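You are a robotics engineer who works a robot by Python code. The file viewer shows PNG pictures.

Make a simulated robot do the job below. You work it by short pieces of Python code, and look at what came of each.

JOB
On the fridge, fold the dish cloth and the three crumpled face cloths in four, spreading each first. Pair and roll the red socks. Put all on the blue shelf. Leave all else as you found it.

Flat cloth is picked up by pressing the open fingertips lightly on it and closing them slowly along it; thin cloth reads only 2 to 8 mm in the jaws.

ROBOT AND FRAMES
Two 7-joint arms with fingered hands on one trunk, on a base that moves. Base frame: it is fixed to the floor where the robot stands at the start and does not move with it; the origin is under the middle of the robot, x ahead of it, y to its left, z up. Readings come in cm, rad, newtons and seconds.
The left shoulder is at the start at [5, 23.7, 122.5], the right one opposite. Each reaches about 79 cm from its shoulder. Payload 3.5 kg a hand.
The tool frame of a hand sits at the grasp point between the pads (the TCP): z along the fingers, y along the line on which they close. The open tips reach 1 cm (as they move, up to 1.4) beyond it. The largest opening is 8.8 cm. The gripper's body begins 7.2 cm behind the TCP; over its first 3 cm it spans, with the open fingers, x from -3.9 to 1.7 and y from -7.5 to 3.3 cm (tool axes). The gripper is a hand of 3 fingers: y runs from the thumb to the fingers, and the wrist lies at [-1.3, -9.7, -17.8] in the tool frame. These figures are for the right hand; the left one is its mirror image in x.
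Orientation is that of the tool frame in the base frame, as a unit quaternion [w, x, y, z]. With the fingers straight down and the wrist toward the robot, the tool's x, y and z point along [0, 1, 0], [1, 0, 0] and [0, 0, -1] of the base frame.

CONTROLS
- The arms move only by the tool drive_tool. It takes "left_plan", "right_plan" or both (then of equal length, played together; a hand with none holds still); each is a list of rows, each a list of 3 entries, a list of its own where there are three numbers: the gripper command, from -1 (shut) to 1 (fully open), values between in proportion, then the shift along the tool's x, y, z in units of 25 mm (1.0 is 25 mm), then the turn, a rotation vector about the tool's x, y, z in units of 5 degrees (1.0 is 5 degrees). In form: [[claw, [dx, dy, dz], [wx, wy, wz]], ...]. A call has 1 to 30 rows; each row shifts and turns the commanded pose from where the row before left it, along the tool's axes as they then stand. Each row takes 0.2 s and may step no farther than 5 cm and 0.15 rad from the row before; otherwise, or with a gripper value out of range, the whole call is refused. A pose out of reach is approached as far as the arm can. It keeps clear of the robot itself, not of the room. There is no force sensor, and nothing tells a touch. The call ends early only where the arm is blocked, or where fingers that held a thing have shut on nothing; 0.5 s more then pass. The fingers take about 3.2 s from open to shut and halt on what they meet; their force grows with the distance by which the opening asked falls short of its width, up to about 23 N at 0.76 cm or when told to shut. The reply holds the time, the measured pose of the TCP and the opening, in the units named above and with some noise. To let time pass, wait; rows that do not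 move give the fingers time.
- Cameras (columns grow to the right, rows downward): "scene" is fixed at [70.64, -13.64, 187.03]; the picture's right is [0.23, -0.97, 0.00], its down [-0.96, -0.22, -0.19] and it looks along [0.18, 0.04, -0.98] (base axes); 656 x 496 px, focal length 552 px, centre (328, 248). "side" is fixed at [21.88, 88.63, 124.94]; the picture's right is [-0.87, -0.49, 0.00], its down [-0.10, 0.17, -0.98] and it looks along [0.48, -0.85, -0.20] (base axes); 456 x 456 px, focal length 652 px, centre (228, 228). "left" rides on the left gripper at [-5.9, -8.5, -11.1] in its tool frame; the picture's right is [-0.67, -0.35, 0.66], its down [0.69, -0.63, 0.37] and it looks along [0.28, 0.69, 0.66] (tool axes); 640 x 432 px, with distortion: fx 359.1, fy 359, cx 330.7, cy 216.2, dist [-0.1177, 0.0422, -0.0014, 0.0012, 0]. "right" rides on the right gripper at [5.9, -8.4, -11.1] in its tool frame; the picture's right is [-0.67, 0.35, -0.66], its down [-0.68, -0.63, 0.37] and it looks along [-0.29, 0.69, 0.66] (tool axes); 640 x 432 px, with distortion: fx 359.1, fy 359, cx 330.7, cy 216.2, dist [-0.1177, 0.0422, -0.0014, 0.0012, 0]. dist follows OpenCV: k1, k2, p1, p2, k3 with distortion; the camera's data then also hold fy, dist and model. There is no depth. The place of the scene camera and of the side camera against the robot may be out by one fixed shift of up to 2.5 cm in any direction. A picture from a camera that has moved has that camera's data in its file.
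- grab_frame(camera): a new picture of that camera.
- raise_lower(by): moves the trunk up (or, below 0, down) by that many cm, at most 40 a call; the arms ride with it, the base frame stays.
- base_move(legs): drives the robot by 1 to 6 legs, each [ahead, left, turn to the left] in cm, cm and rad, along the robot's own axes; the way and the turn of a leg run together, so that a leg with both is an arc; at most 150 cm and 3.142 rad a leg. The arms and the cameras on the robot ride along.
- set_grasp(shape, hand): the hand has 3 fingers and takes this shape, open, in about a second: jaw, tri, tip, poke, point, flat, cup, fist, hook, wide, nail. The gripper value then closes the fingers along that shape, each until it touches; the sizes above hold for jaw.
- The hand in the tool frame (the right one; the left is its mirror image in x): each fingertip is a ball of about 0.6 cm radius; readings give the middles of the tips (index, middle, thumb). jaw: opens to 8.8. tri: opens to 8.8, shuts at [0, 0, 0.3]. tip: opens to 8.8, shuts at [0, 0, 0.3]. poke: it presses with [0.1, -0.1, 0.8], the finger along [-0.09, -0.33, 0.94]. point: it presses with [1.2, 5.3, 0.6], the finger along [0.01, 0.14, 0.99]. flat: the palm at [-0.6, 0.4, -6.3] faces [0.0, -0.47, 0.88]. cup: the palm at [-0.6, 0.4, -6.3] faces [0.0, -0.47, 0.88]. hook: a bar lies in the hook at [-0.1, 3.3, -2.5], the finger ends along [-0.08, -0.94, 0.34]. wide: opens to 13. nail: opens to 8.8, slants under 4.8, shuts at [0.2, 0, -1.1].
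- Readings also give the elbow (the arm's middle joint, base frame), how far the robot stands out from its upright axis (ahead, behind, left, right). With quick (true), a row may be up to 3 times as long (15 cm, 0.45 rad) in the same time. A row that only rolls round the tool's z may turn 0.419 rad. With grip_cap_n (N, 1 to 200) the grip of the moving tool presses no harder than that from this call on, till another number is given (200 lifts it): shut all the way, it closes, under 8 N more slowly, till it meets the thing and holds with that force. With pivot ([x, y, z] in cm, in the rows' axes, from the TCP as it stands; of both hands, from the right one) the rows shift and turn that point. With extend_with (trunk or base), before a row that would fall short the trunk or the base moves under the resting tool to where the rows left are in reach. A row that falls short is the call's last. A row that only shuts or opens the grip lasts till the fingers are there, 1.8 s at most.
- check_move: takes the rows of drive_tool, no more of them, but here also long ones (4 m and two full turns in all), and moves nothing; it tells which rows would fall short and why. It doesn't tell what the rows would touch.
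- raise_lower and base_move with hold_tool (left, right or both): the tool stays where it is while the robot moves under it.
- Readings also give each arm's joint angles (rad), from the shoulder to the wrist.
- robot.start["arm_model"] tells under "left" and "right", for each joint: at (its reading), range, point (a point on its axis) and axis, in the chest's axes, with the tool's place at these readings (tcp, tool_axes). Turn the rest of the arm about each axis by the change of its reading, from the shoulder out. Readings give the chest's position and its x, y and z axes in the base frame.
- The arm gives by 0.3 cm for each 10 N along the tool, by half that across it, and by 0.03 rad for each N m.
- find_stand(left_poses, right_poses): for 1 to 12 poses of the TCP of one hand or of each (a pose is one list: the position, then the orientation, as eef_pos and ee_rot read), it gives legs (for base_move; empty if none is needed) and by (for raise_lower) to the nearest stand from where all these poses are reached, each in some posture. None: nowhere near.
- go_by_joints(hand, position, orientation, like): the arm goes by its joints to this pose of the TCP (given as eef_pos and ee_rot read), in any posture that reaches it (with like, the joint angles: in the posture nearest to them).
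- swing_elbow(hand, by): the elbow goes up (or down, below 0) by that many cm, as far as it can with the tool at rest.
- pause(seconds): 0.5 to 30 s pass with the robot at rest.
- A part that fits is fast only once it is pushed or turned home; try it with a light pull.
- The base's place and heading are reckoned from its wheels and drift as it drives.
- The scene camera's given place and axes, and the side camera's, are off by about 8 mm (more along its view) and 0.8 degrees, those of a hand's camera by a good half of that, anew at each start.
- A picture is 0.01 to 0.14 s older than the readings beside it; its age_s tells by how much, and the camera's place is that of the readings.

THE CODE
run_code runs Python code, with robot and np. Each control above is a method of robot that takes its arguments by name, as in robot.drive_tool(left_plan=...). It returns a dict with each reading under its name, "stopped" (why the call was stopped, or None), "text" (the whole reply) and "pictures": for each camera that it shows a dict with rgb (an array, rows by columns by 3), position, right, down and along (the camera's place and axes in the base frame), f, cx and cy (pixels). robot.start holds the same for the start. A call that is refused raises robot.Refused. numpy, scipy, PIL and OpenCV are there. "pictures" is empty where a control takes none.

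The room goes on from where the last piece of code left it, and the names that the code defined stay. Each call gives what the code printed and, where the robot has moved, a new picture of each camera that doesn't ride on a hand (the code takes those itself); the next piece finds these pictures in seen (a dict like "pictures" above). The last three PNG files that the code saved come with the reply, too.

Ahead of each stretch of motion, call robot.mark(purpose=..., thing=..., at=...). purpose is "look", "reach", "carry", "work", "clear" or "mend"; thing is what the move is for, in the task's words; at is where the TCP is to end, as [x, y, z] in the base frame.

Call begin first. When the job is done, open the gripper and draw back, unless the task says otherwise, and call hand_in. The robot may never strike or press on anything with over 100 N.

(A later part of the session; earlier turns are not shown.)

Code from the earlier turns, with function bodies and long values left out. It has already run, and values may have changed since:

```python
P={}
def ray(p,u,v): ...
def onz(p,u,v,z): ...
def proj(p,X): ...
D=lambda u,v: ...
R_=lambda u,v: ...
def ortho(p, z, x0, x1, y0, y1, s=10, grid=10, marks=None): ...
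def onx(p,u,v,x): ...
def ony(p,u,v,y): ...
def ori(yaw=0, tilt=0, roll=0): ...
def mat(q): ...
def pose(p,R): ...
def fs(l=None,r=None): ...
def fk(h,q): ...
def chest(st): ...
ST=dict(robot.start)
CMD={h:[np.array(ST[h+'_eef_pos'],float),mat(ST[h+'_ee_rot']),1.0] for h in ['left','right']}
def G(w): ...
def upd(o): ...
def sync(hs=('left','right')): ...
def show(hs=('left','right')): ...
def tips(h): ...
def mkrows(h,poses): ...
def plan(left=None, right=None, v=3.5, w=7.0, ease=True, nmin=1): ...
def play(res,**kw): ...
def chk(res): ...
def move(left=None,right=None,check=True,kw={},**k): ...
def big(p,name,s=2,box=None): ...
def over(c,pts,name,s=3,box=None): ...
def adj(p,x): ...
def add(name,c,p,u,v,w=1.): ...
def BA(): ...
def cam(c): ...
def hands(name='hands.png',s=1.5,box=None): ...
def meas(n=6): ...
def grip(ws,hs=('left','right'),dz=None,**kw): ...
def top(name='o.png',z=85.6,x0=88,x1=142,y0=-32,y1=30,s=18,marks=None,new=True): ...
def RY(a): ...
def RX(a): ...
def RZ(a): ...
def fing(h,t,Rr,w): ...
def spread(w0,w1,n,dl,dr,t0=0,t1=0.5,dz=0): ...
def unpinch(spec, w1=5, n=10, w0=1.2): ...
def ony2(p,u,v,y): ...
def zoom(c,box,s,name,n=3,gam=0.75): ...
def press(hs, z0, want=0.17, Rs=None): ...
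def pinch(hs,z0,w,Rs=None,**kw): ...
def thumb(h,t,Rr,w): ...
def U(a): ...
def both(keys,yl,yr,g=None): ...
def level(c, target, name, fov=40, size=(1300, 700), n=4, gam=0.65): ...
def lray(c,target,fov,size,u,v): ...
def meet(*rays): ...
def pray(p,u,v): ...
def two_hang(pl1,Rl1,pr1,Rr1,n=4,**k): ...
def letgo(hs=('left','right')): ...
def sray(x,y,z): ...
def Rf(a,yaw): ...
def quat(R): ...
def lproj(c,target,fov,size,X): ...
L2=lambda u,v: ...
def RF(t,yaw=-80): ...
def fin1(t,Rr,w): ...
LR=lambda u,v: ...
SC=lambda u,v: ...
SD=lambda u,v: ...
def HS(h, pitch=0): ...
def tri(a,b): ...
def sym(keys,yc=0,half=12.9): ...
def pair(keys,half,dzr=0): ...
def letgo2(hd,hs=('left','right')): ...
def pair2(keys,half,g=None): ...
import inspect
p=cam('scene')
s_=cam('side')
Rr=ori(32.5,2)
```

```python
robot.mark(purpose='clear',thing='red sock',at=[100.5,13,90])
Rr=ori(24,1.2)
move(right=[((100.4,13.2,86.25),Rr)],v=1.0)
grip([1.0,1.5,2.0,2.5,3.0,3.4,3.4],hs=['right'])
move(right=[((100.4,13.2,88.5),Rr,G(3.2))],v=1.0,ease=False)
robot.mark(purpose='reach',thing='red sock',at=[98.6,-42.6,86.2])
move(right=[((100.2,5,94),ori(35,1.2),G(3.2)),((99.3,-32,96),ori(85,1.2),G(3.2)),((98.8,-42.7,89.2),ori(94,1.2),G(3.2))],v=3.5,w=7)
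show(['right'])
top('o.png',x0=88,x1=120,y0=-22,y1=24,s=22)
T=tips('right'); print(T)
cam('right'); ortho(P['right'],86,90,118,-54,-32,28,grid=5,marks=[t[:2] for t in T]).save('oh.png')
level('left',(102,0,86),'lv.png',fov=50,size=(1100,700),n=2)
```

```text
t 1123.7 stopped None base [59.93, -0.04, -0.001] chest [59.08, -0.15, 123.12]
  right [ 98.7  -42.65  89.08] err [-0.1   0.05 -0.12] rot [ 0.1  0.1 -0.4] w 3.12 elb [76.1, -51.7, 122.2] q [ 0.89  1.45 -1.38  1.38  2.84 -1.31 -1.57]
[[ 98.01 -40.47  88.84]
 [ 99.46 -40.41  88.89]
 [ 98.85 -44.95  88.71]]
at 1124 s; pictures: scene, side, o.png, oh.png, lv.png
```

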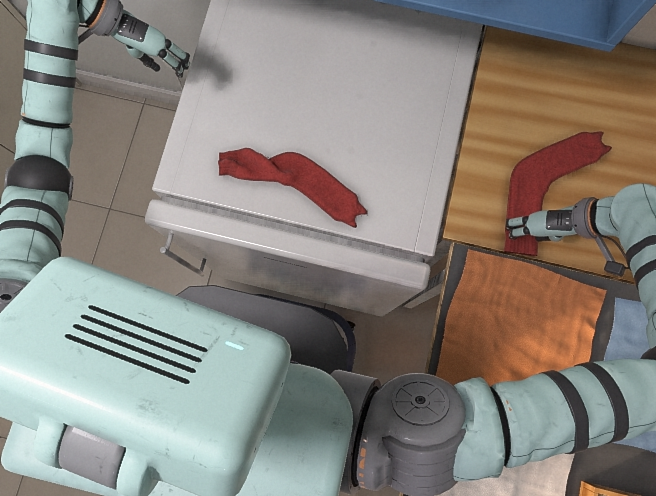

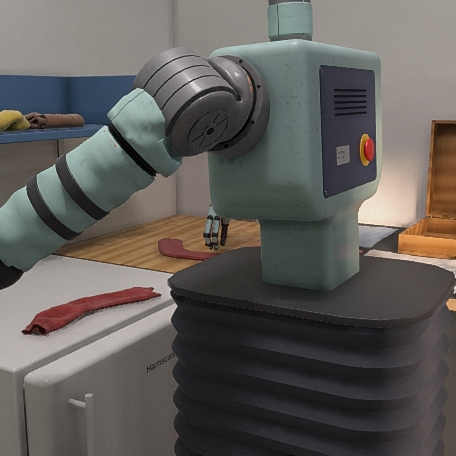

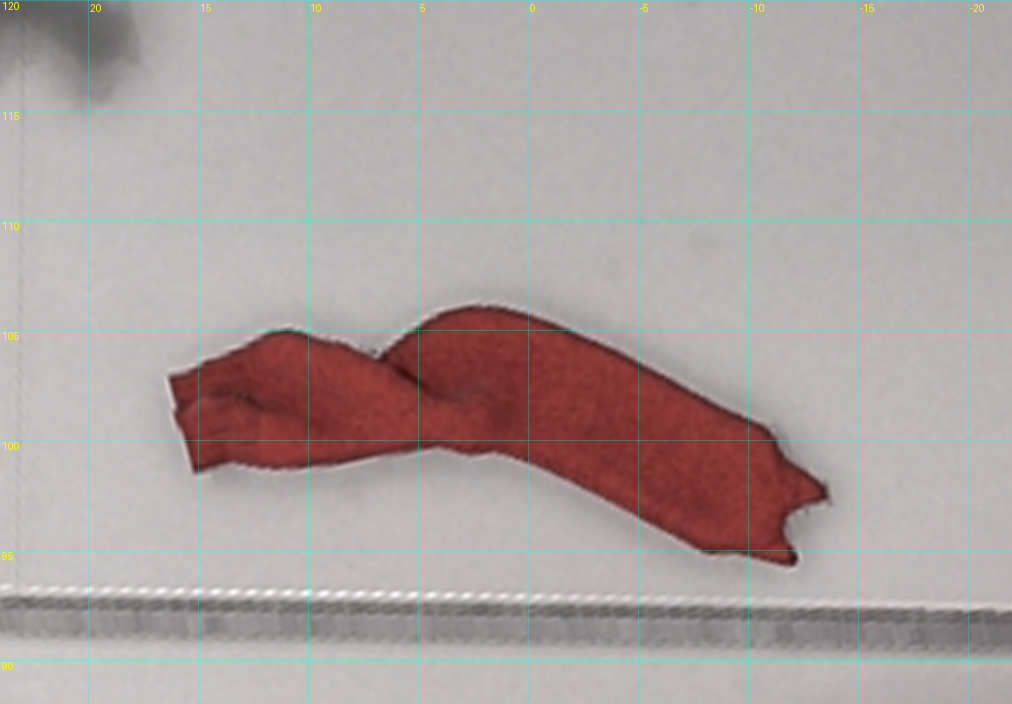

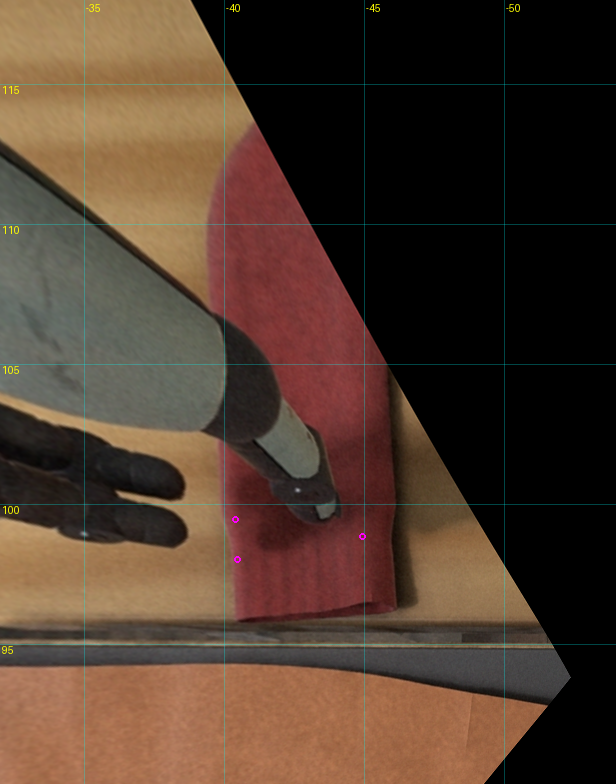

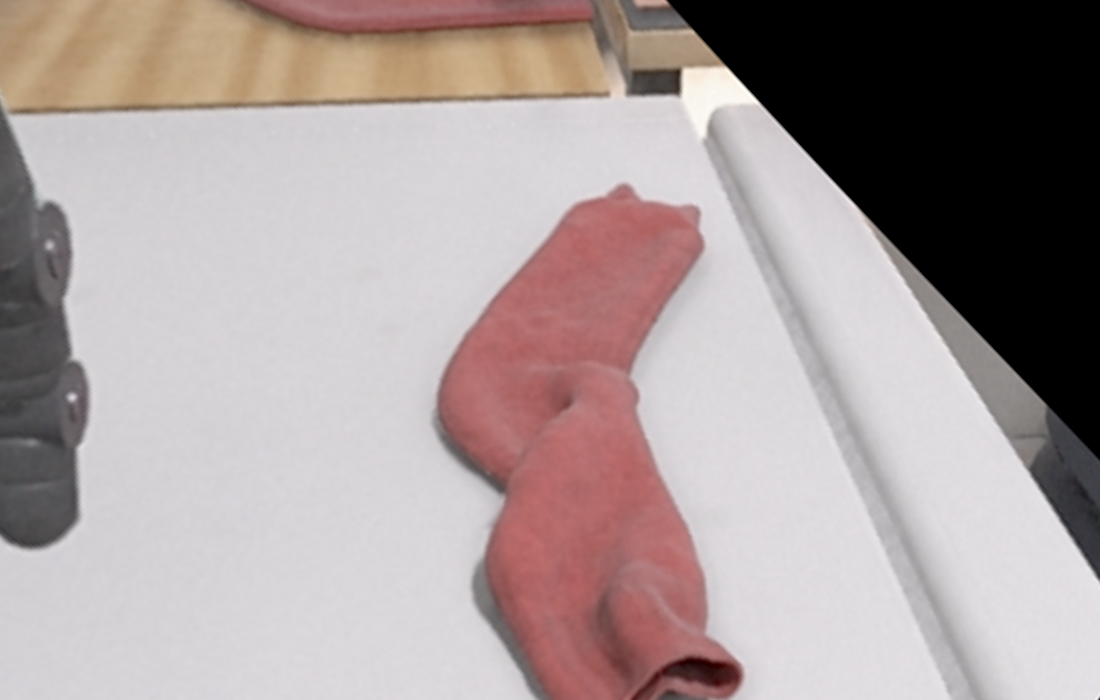

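```python
robot.mark(purpose='reach',thing='red sock',at=[98.6,-43.2,86.2])
move(right=[((98.6,-43.25,87.4),None)],v=1.0)
dz=press(['right'],86.1,want=0.17)
grip(list(np.arange(2.8,1.1,-0.4))+[0,0,0],hs=['right'],dz=dz)
show(['right']); print(ST['right_fingertips'])
zoom('right',(200,160,560,432),3,'r1.png',n=2)
```

```text
press {'right': (86.17, np.float64(0.07))}
  press {'right': (86.1, np.float64(0.2))}
  tips right [[97.78, -40.95, 85.86], [99.23, -40.89, 85.9], [98.62, -45.43, 85.73]]
t 1129.1 stopped None base [59.94, -0.04, -0.001] chest [59.02, -0.13, 123.24]
  right [ 98.43 -43.1   86.  ] err [-0.17  0.15  0.01] rot [-0.1  0.1  0.1] w 0.8 elb [75.0, -51.5, 117.6] q [ 0.64  1.34 -1.04  1.28  2.68 -1.41 -1.51]
[[0.3, 0.87, 0.13], [-0.86, 0.77, 0.26], [-0.06, -0.39, -0.01]]
at 1129 s; pictures: scene, side, r1.png
```

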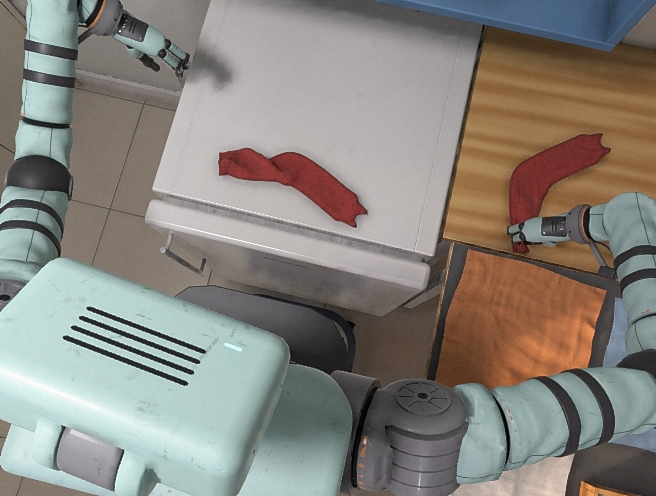

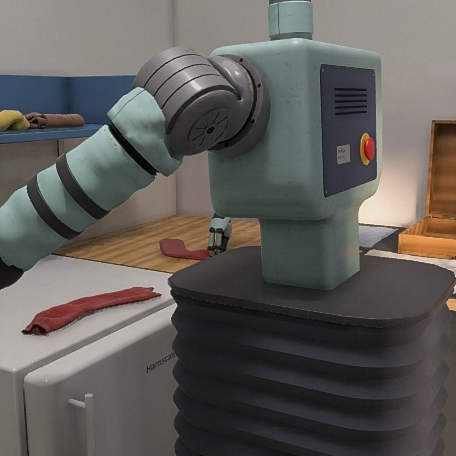

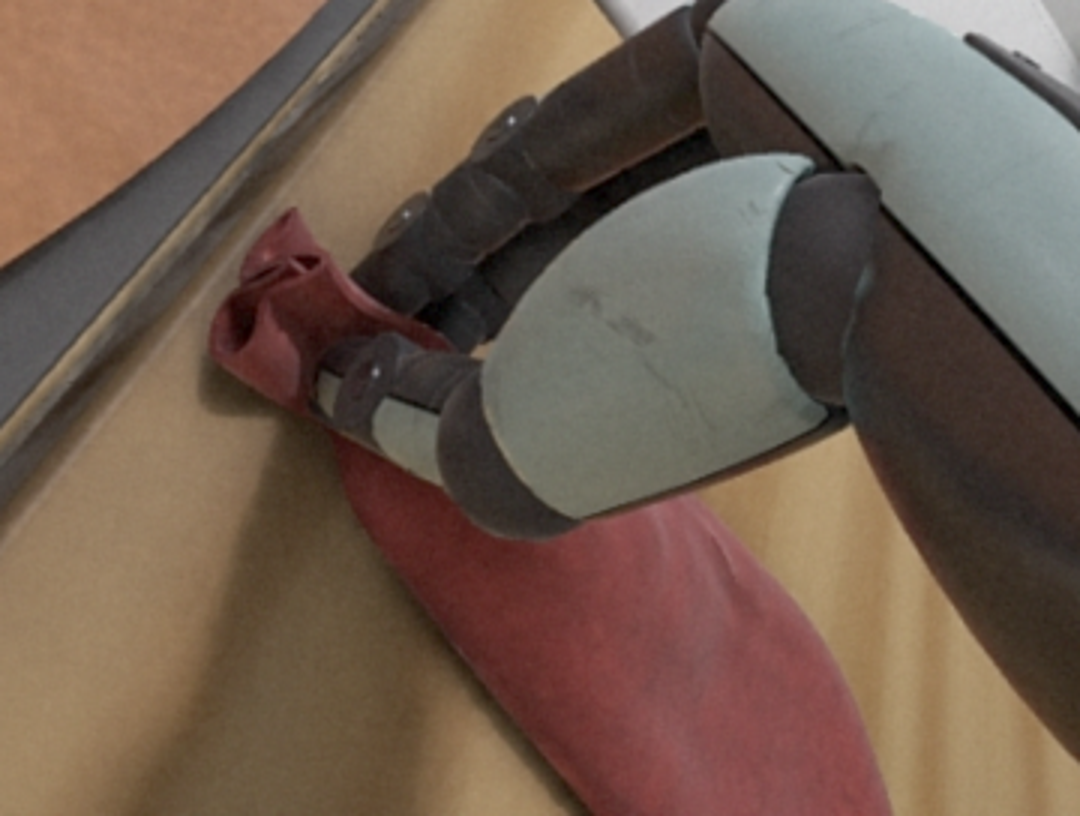

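```python
robot.mark(purpose='carry',thing='red sock',at=[102.3,-8,114])
move(right=[((99,-42.5,89),ori(92,1.2)),((100.8,-38,99),ori(75,2)),((102.5,-26,112),ori(48,3)),((102.3,-14,115),ori(34,3)),((102.3,-8,114),ori(32.5,3))],v=2.6,w=6)
show(['right']); print(ST['right_fingertips'])
level('left',(102,-10,95),'lv.png',fov=50,size=(1000,900),n=2)
zoom('side',(0,170,200,350),5,'s.png',n=2)
zoom('scene',(200,80,440,260),5,'sc.png',n=2)
```

```text
t 1133.8 stopped None base [59.94, -0.04, -0.001] chest [59.08, -0.02, 123.28]
  right [102.27  -7.81 114.  ] err [-0.03  0.19  0.  ] rot [ 0.3 -0.1 -0.1] w 0.76 elb [87.5, -42.7, 130.1] q [ 1.54  1.12 -1.14  2.24  1.61 -1.38  1.4 ]
[[0.28, 0.83, 0.19], [-0.86, 0.77, 0.26], [-0.11, -0.42, 0.02]]
at 1135 s; pictures: scene, side, lv.png, s.png, sc.png
```

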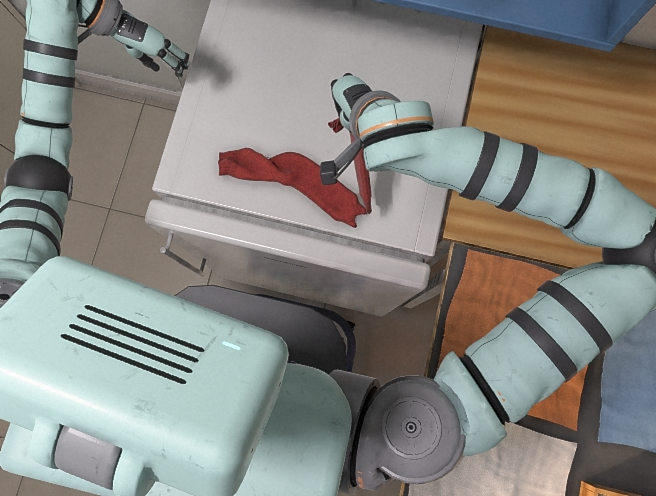

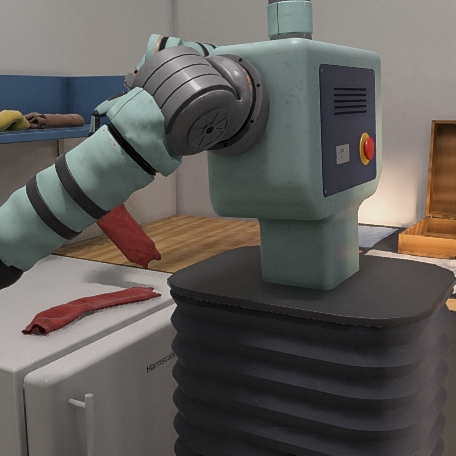

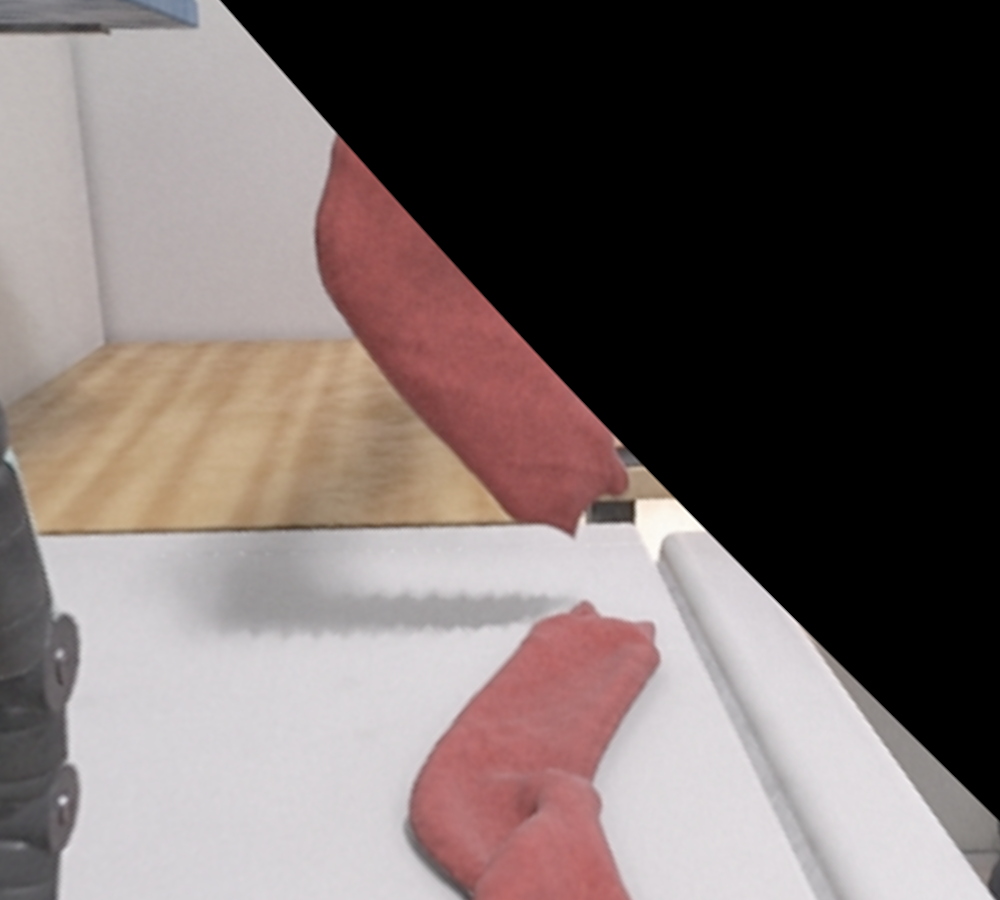

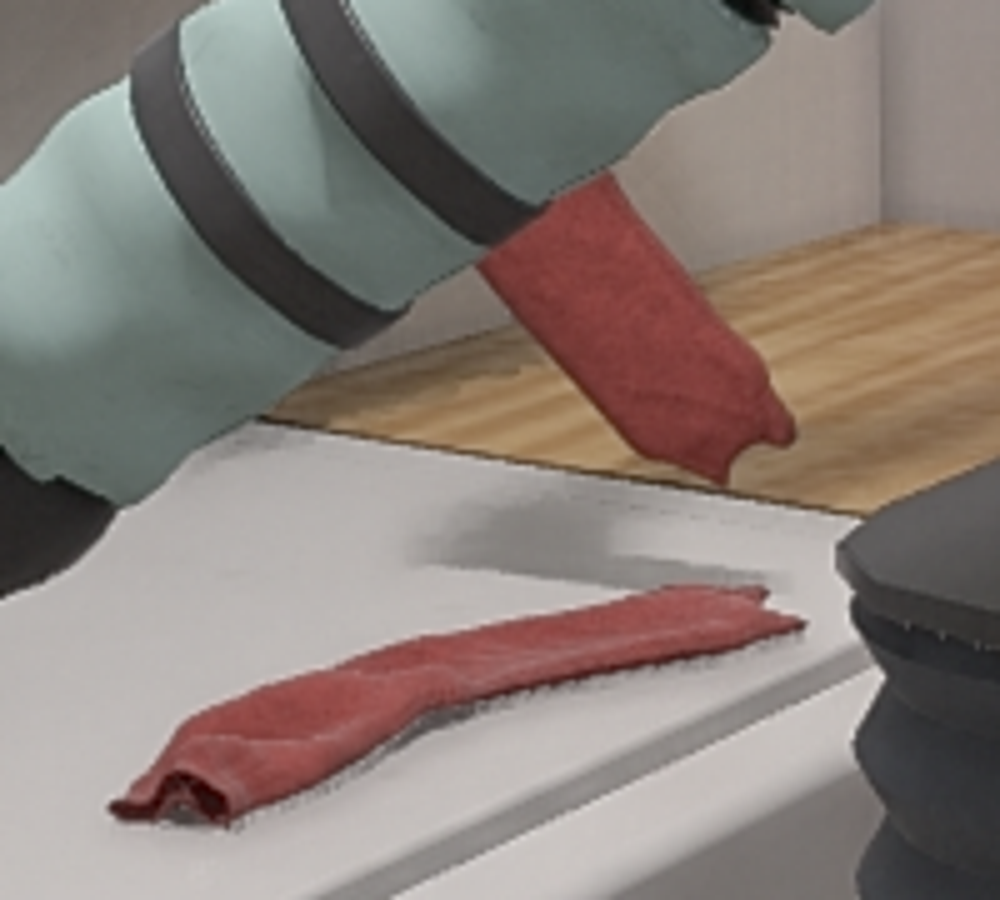

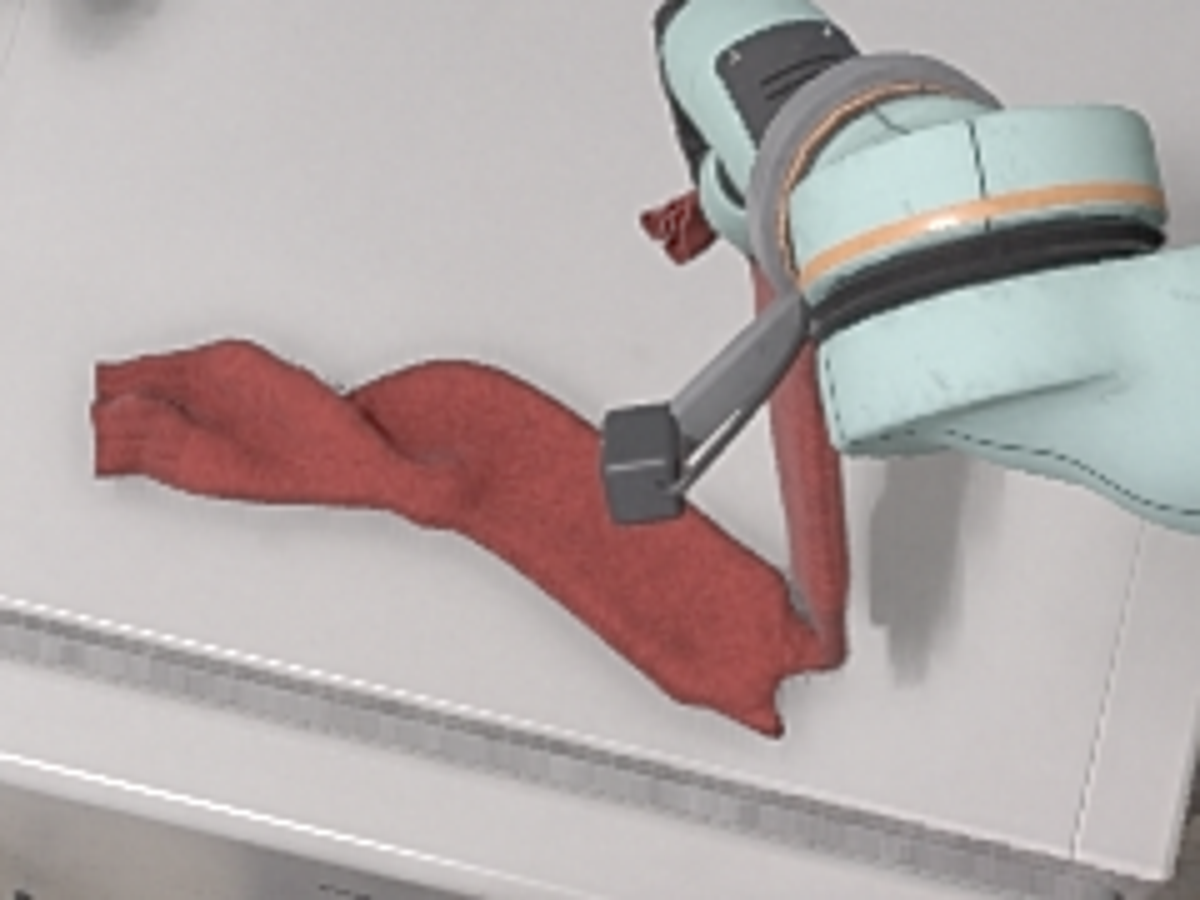

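```python
cl=P['left']['position']
for nm,a,b in [('low tip',(144.6,267),(573,538)),('upper tip',(158.5,257.5),(627,487))]:
    print(nm,meet(ray(P['side'],*a),lray(cl,(102,-10,95),50,(1000,900),*b)))
for nm,a,b in [('s1 tip',(153,288.5),(586,602)),('s1 tip2',(161,295),(653,623))]:
    print(nm,meet(ray(P['side'],*a),lray(cl,(102,-10,95),50,(1000,900),*b)))
print(meet(ray(P['scene'],367.5,212.5),ray(P['side'],158.5,257.5)),meet(ray(P['scene'],367.5,212.5),lray(cl,(102,-10,95),50,(1000,900),627,487)))
print(meet(ray(P['scene'],360,160),lray(cl,(102,-10,95),50,(1000,900),318,230)))
```

```text
low tip (array([ 98.39, -12.07,  90.38]), [0.44, 0.44])
upper tip (array([ 95.71, -13.16,  92.45]), [0.4, 0.4])
s1 tip (array([ 97.47, -13.57,  85.99]), [0.13, 0.13])
s1 tip2 (array([ 94.4 , -11.93,  85.55]), [0.13, 0.13])
(array([ 95.77, -13.6 ,  92.72]), [0.11, 0.11]) (array([ 95.75, -13.63,  91.91]), [0.14, 0.14])
(array([105.45, -10.37, 103.09]), [4.29, 4.29])
at 1135 s; pictures: none, as the robot has not moved
```

```python
robot.mark(purpose='work',thing='red socks',at=[100.6,4,97.6])
Rr=ori(30,2)
move(right=[((101.6,-10.3,110.8),Rr),((101.4,-9.6,109.6),Rr),((101.2,-7.3,108.2),Rr),((101.0,-2,103.6),Rr),((100.6,4,97.6),ori(28,2))],v=1.6,w=6)
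show(['right'])
level('left',(102,-3,89),'lv.png',fov=50,size=(1000,800),n=2)
zoom('side',(0,190,200,350),5,'s.png',n=2)
```

```text
t 1139.3 stopped None base [59.94, -0.04, -0.001] chest [59.09, 0.04, 123.27]
  right [100.54   4.13  97.56] err [-0.06  0.13 -0.04] rot [-0.2  0.3 -0. ] w 0.76 elb [93.6, -30.3, 118.8] q [ 1.36  0.56 -1.41  2.03  1.11 -1.54  1.83]
at 1139 s; pictures: scene, side, lv.png, s.png
```

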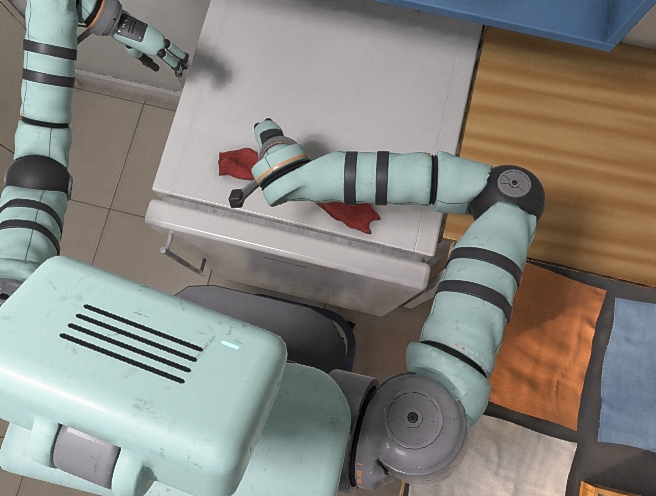

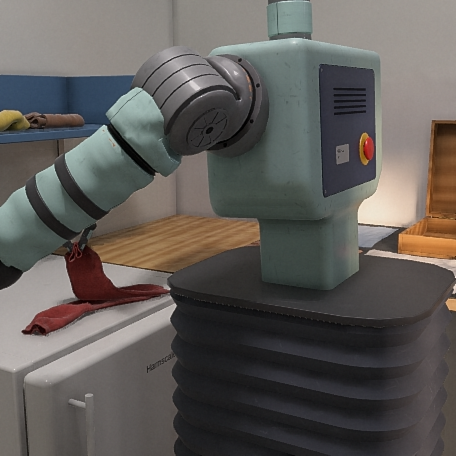

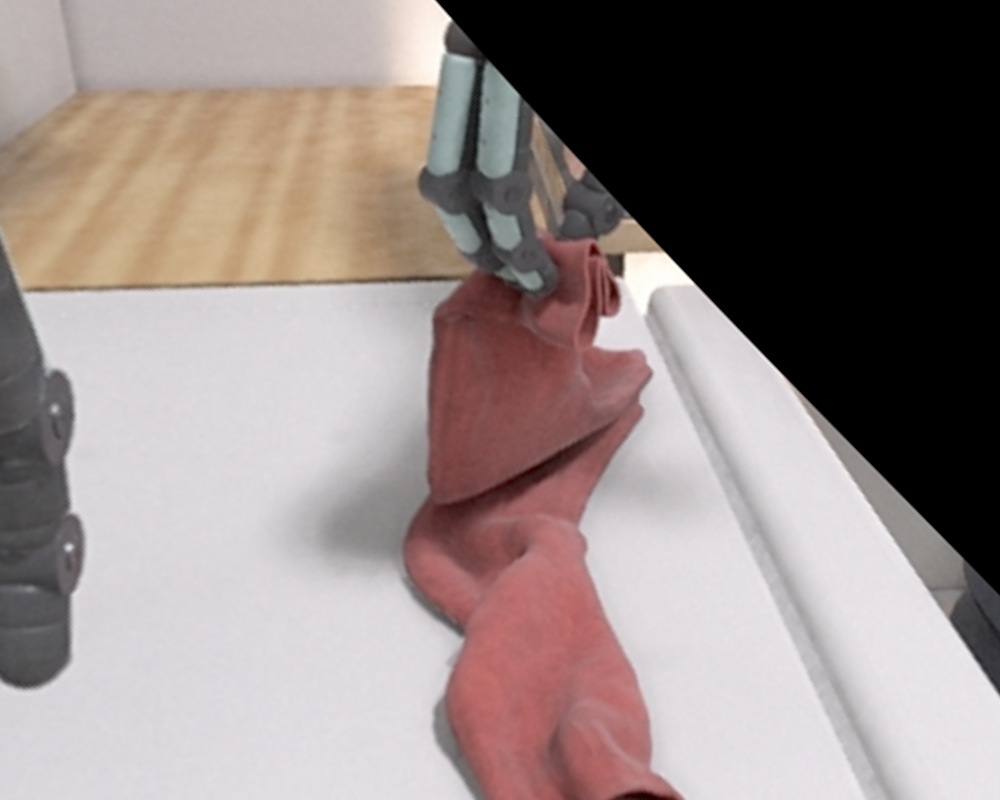

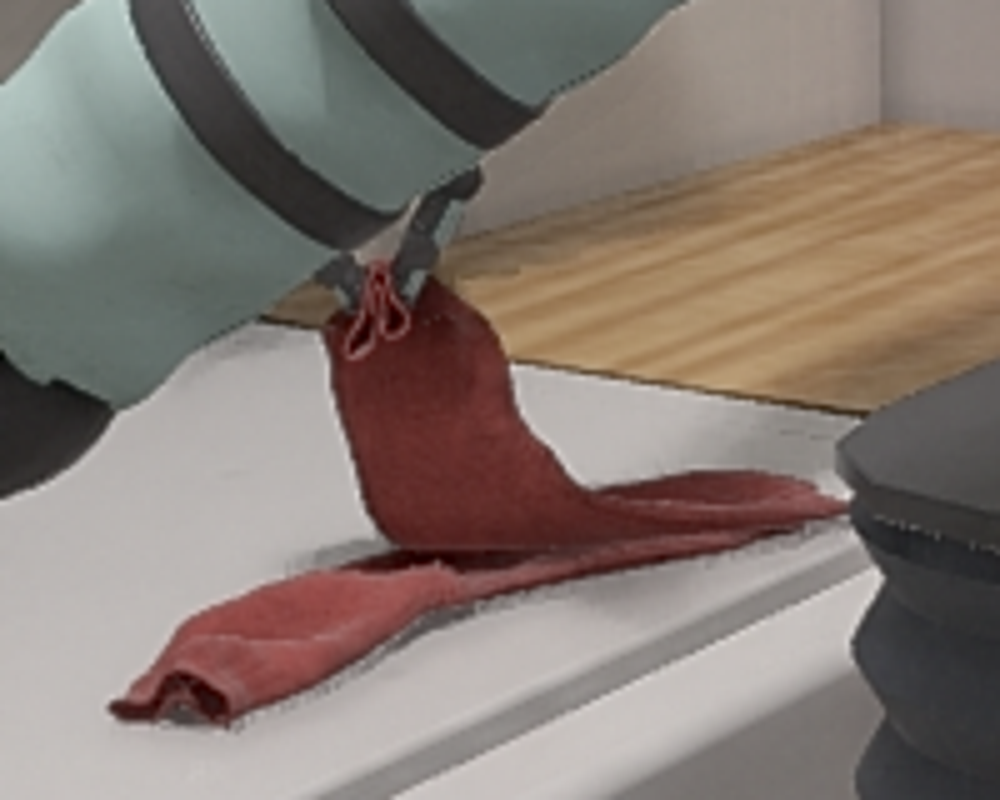

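```python
robot.mark(purpose='work',thing='red socks',at=[100.4,12,87.3])
move(right=[((100.5,8,93.8),ori(24,2)),((100.4,11,90.2),ori(20,1.5)),((100.4,12,87.8),ori(18,1.2))],v=1.4,w=6)
show(['right'])
level('left',(102,0,87),'lv.png',fov=50,size=(1000,800),n=2)
zoom('side',(0,230,200,350),6,'s.png',n=2)
```

```text
t 1141.8 stopped None base [59.94, -0.04, -0.001] chest [59.09, 0.11, 123.25]
  right [100.28  12.18  87.82] err [-0.12  0.18  0.02] rot [-0.1  0.1 -0.1] w 0.54 elb [92.0, -20.2, 112.0] q [ 1.25  0.18 -1.51  1.6   0.94 -1.57  2.01]
at 1142 s; pictures: scene, side, lv.png, s.png
```

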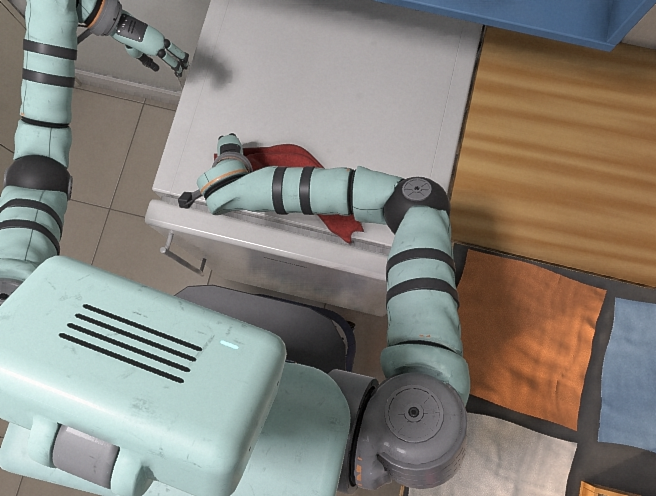

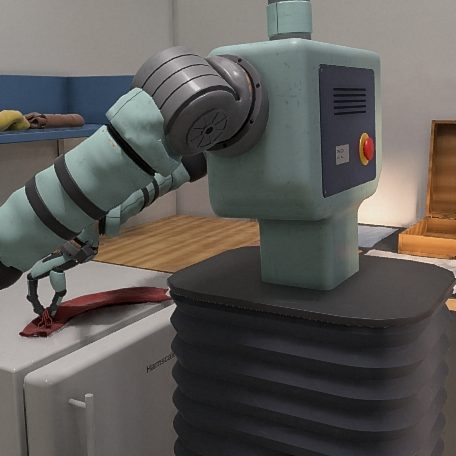

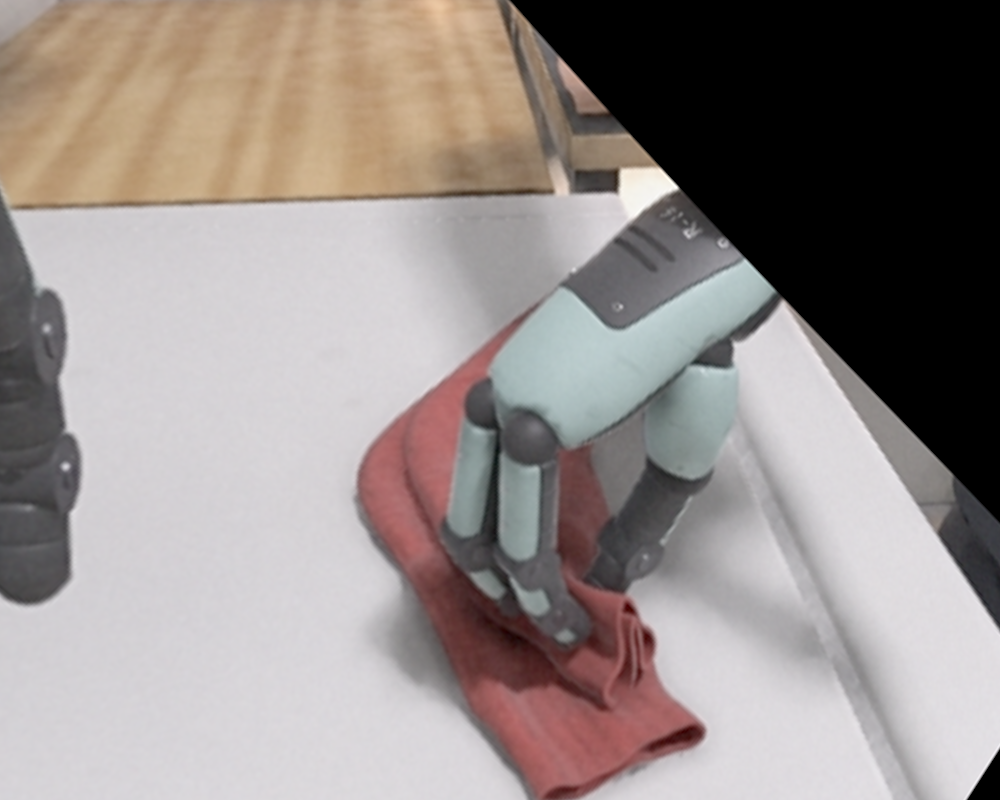

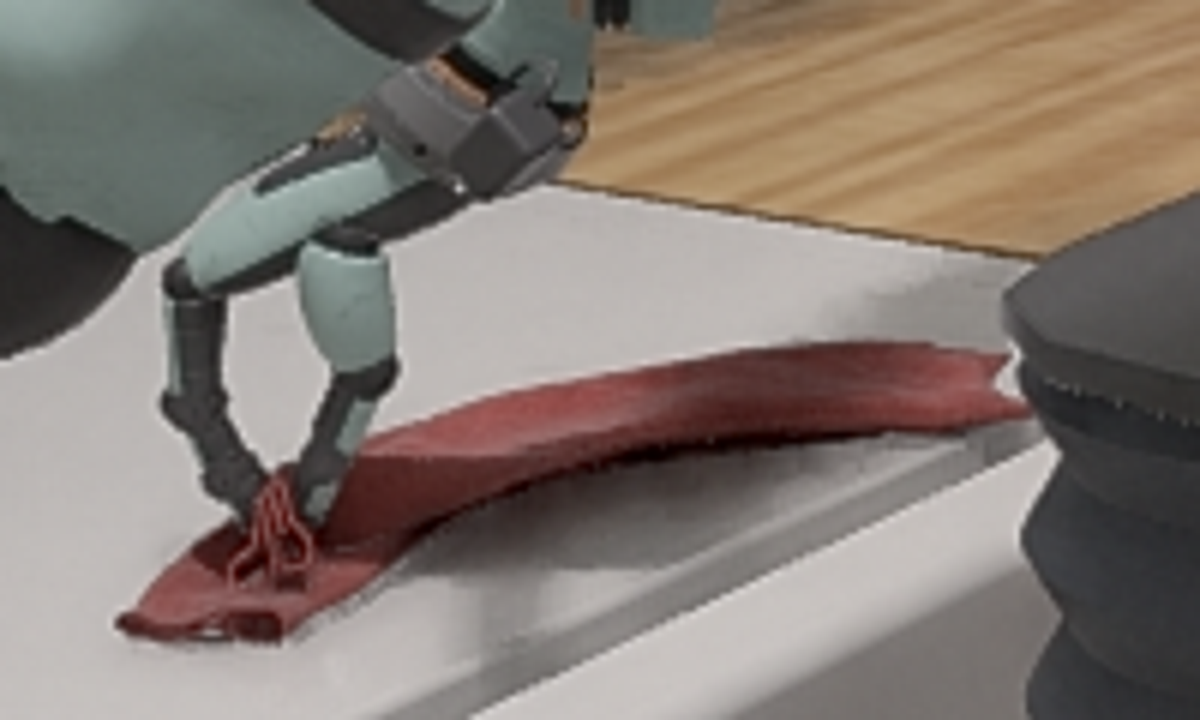

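```python
robot.mark(purpose='work',thing='red socks',at=[103.5,17.5,86.3])
Rr=ori(22,1.2)
move(right=[((100.3,12.3,86.4),Rr)],v=1.0)
grip([1.0,1.5,2.0,2.5,3.0,3.2,3.2],hs=['right'])
dz=press(['right'],86.2,want=0.12)
z=CMD['right'][0][2]
move(right=[((101.3,14,z),ori(24,1.2)),((103.8,17.5,z),ori(28,1.2))],v=0.9)
show(['right'])
level('left',(102,4,87),'lv.png',fov=60,size=(1000,800),n=2)
zoom('side',(0,230,200,350),6,'s.png',n=2)
top('o.png',x0=86,x1=118,y0=-18,y1=28,s=22)
```

```text
press {'right': (86.23, np.float64(0.03))}
  press {'right': (86.07, np.float64(0.07))}
  tips right [[102.05, 13.81, 85.82], [102.56, 12.44, 85.79], [98.03, 11.65, 85.89]]
t 1149.2 stopped None base [59.94, -0.04, -0.001] chest [59.05, 0.1, 123.25]
  right [103.74  17.64  86.1 ] err [-0.06  0.14  0.11] rot [ 0.1  0.2 -0.2] w 3.2 elb [91.3, -15.4, 112.6] q [ 1.3   0.02 -1.53  1.25  0.91 -1.21  1.66]
at 1149 s; pictures: scene, side, lv.png, s.png, o.png
```

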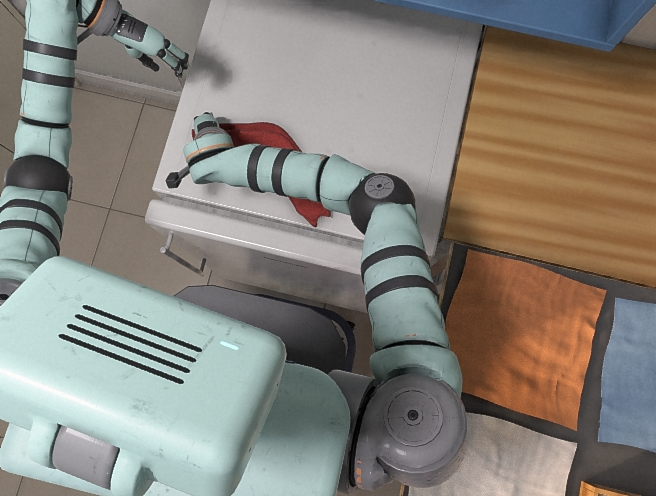

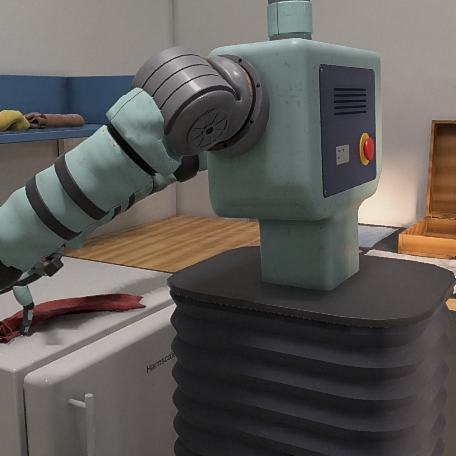

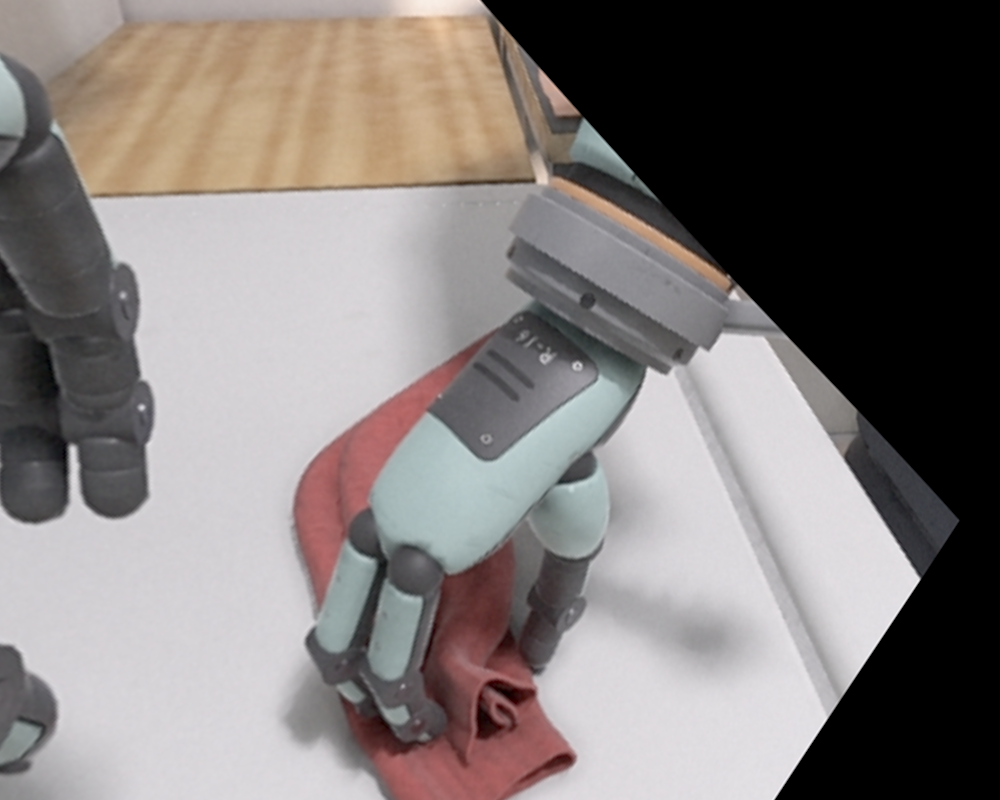

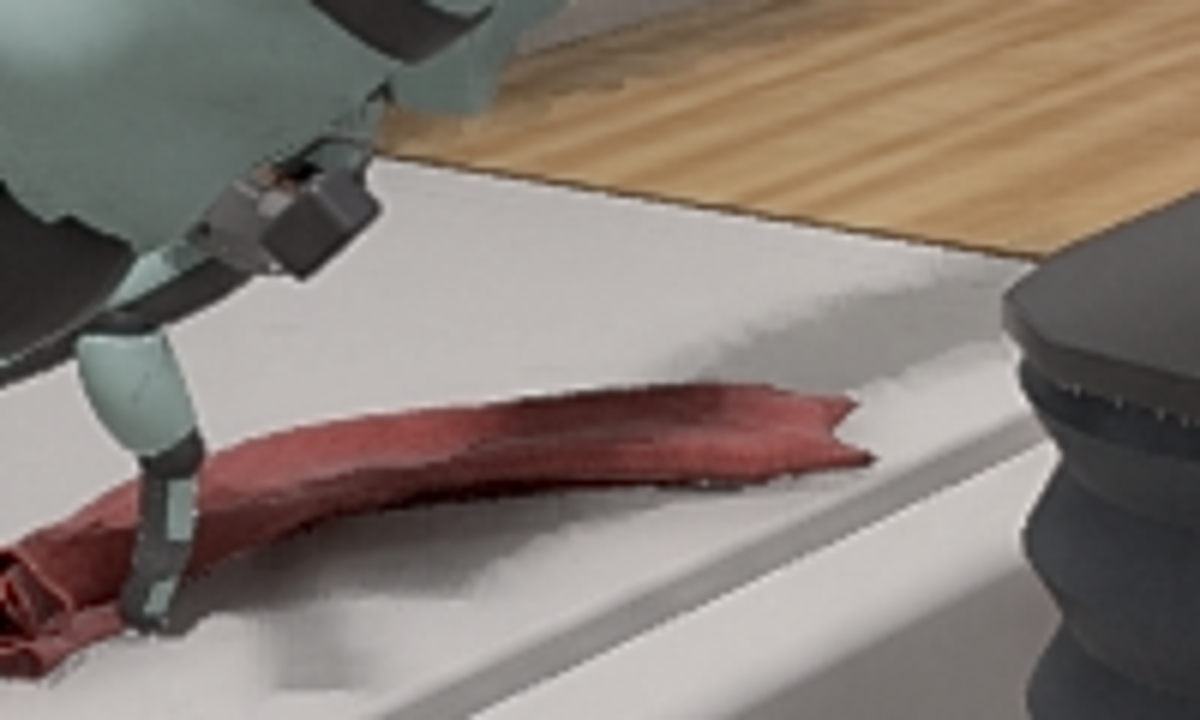

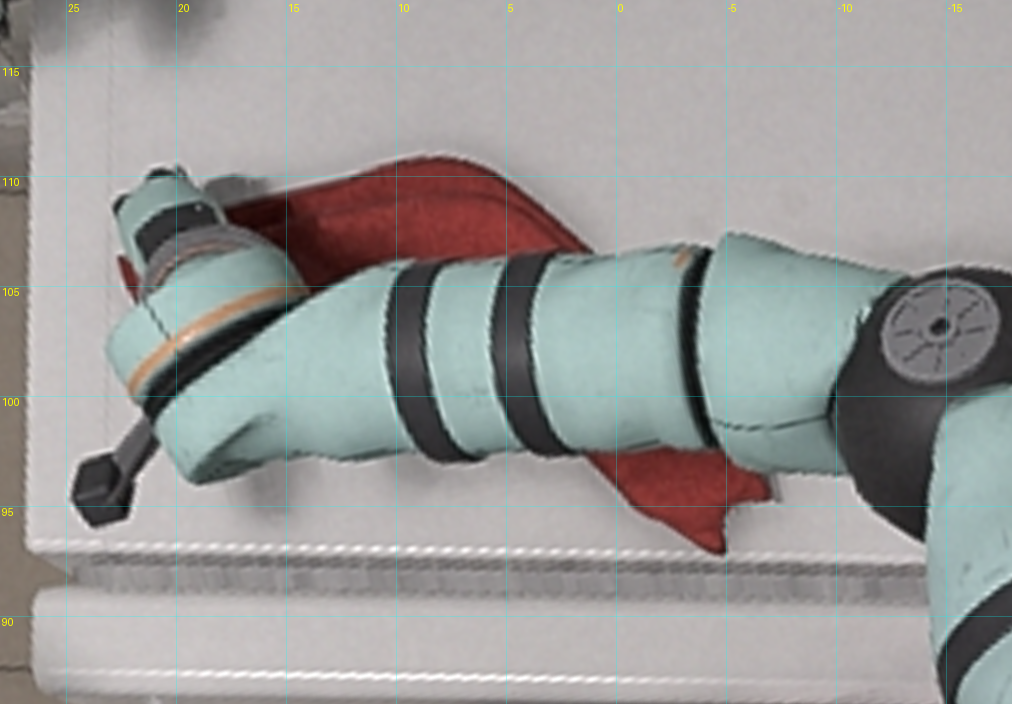

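```python
robot.mark(purpose='clear',thing='red socks',at=[100,-18,91])
p0=CMD['right'][0]
move(right=[(p0+[0,0,2.8],None),((102,8,95),ori(38,12)),((100.5,-12,94),ori(52,30)),((100,-18,91),ori(58,35))],v=2.6,w=6)
show(['right'])
top('o.png',x0=86,x1=118,y0=-18,y1=28,s=24)
level('right',(99,0,86),'lv.png',fov=55,size=(1200,600),n=3)
level('left',(102,8,86),'lv2.png',fov=65,size=(1100,800),n=3)
```

```text
t 1153.8 stopped None base [59.94, -0.04, -0.001] chest [58.99, -0.1, 123.32]
  right [ 99.86 -17.85  90.94] err [-0.14  0.15 -0.06] rot [0.3 0.1 0. ] w 3.24 elb [70.5, -50.7, 110.9] q [ 0.3   1.18 -0.81  1.96 -0.6   0.27  1.38]
at 1154 s; pictures: scene, side, o.png, lv.png, lv2.png
```

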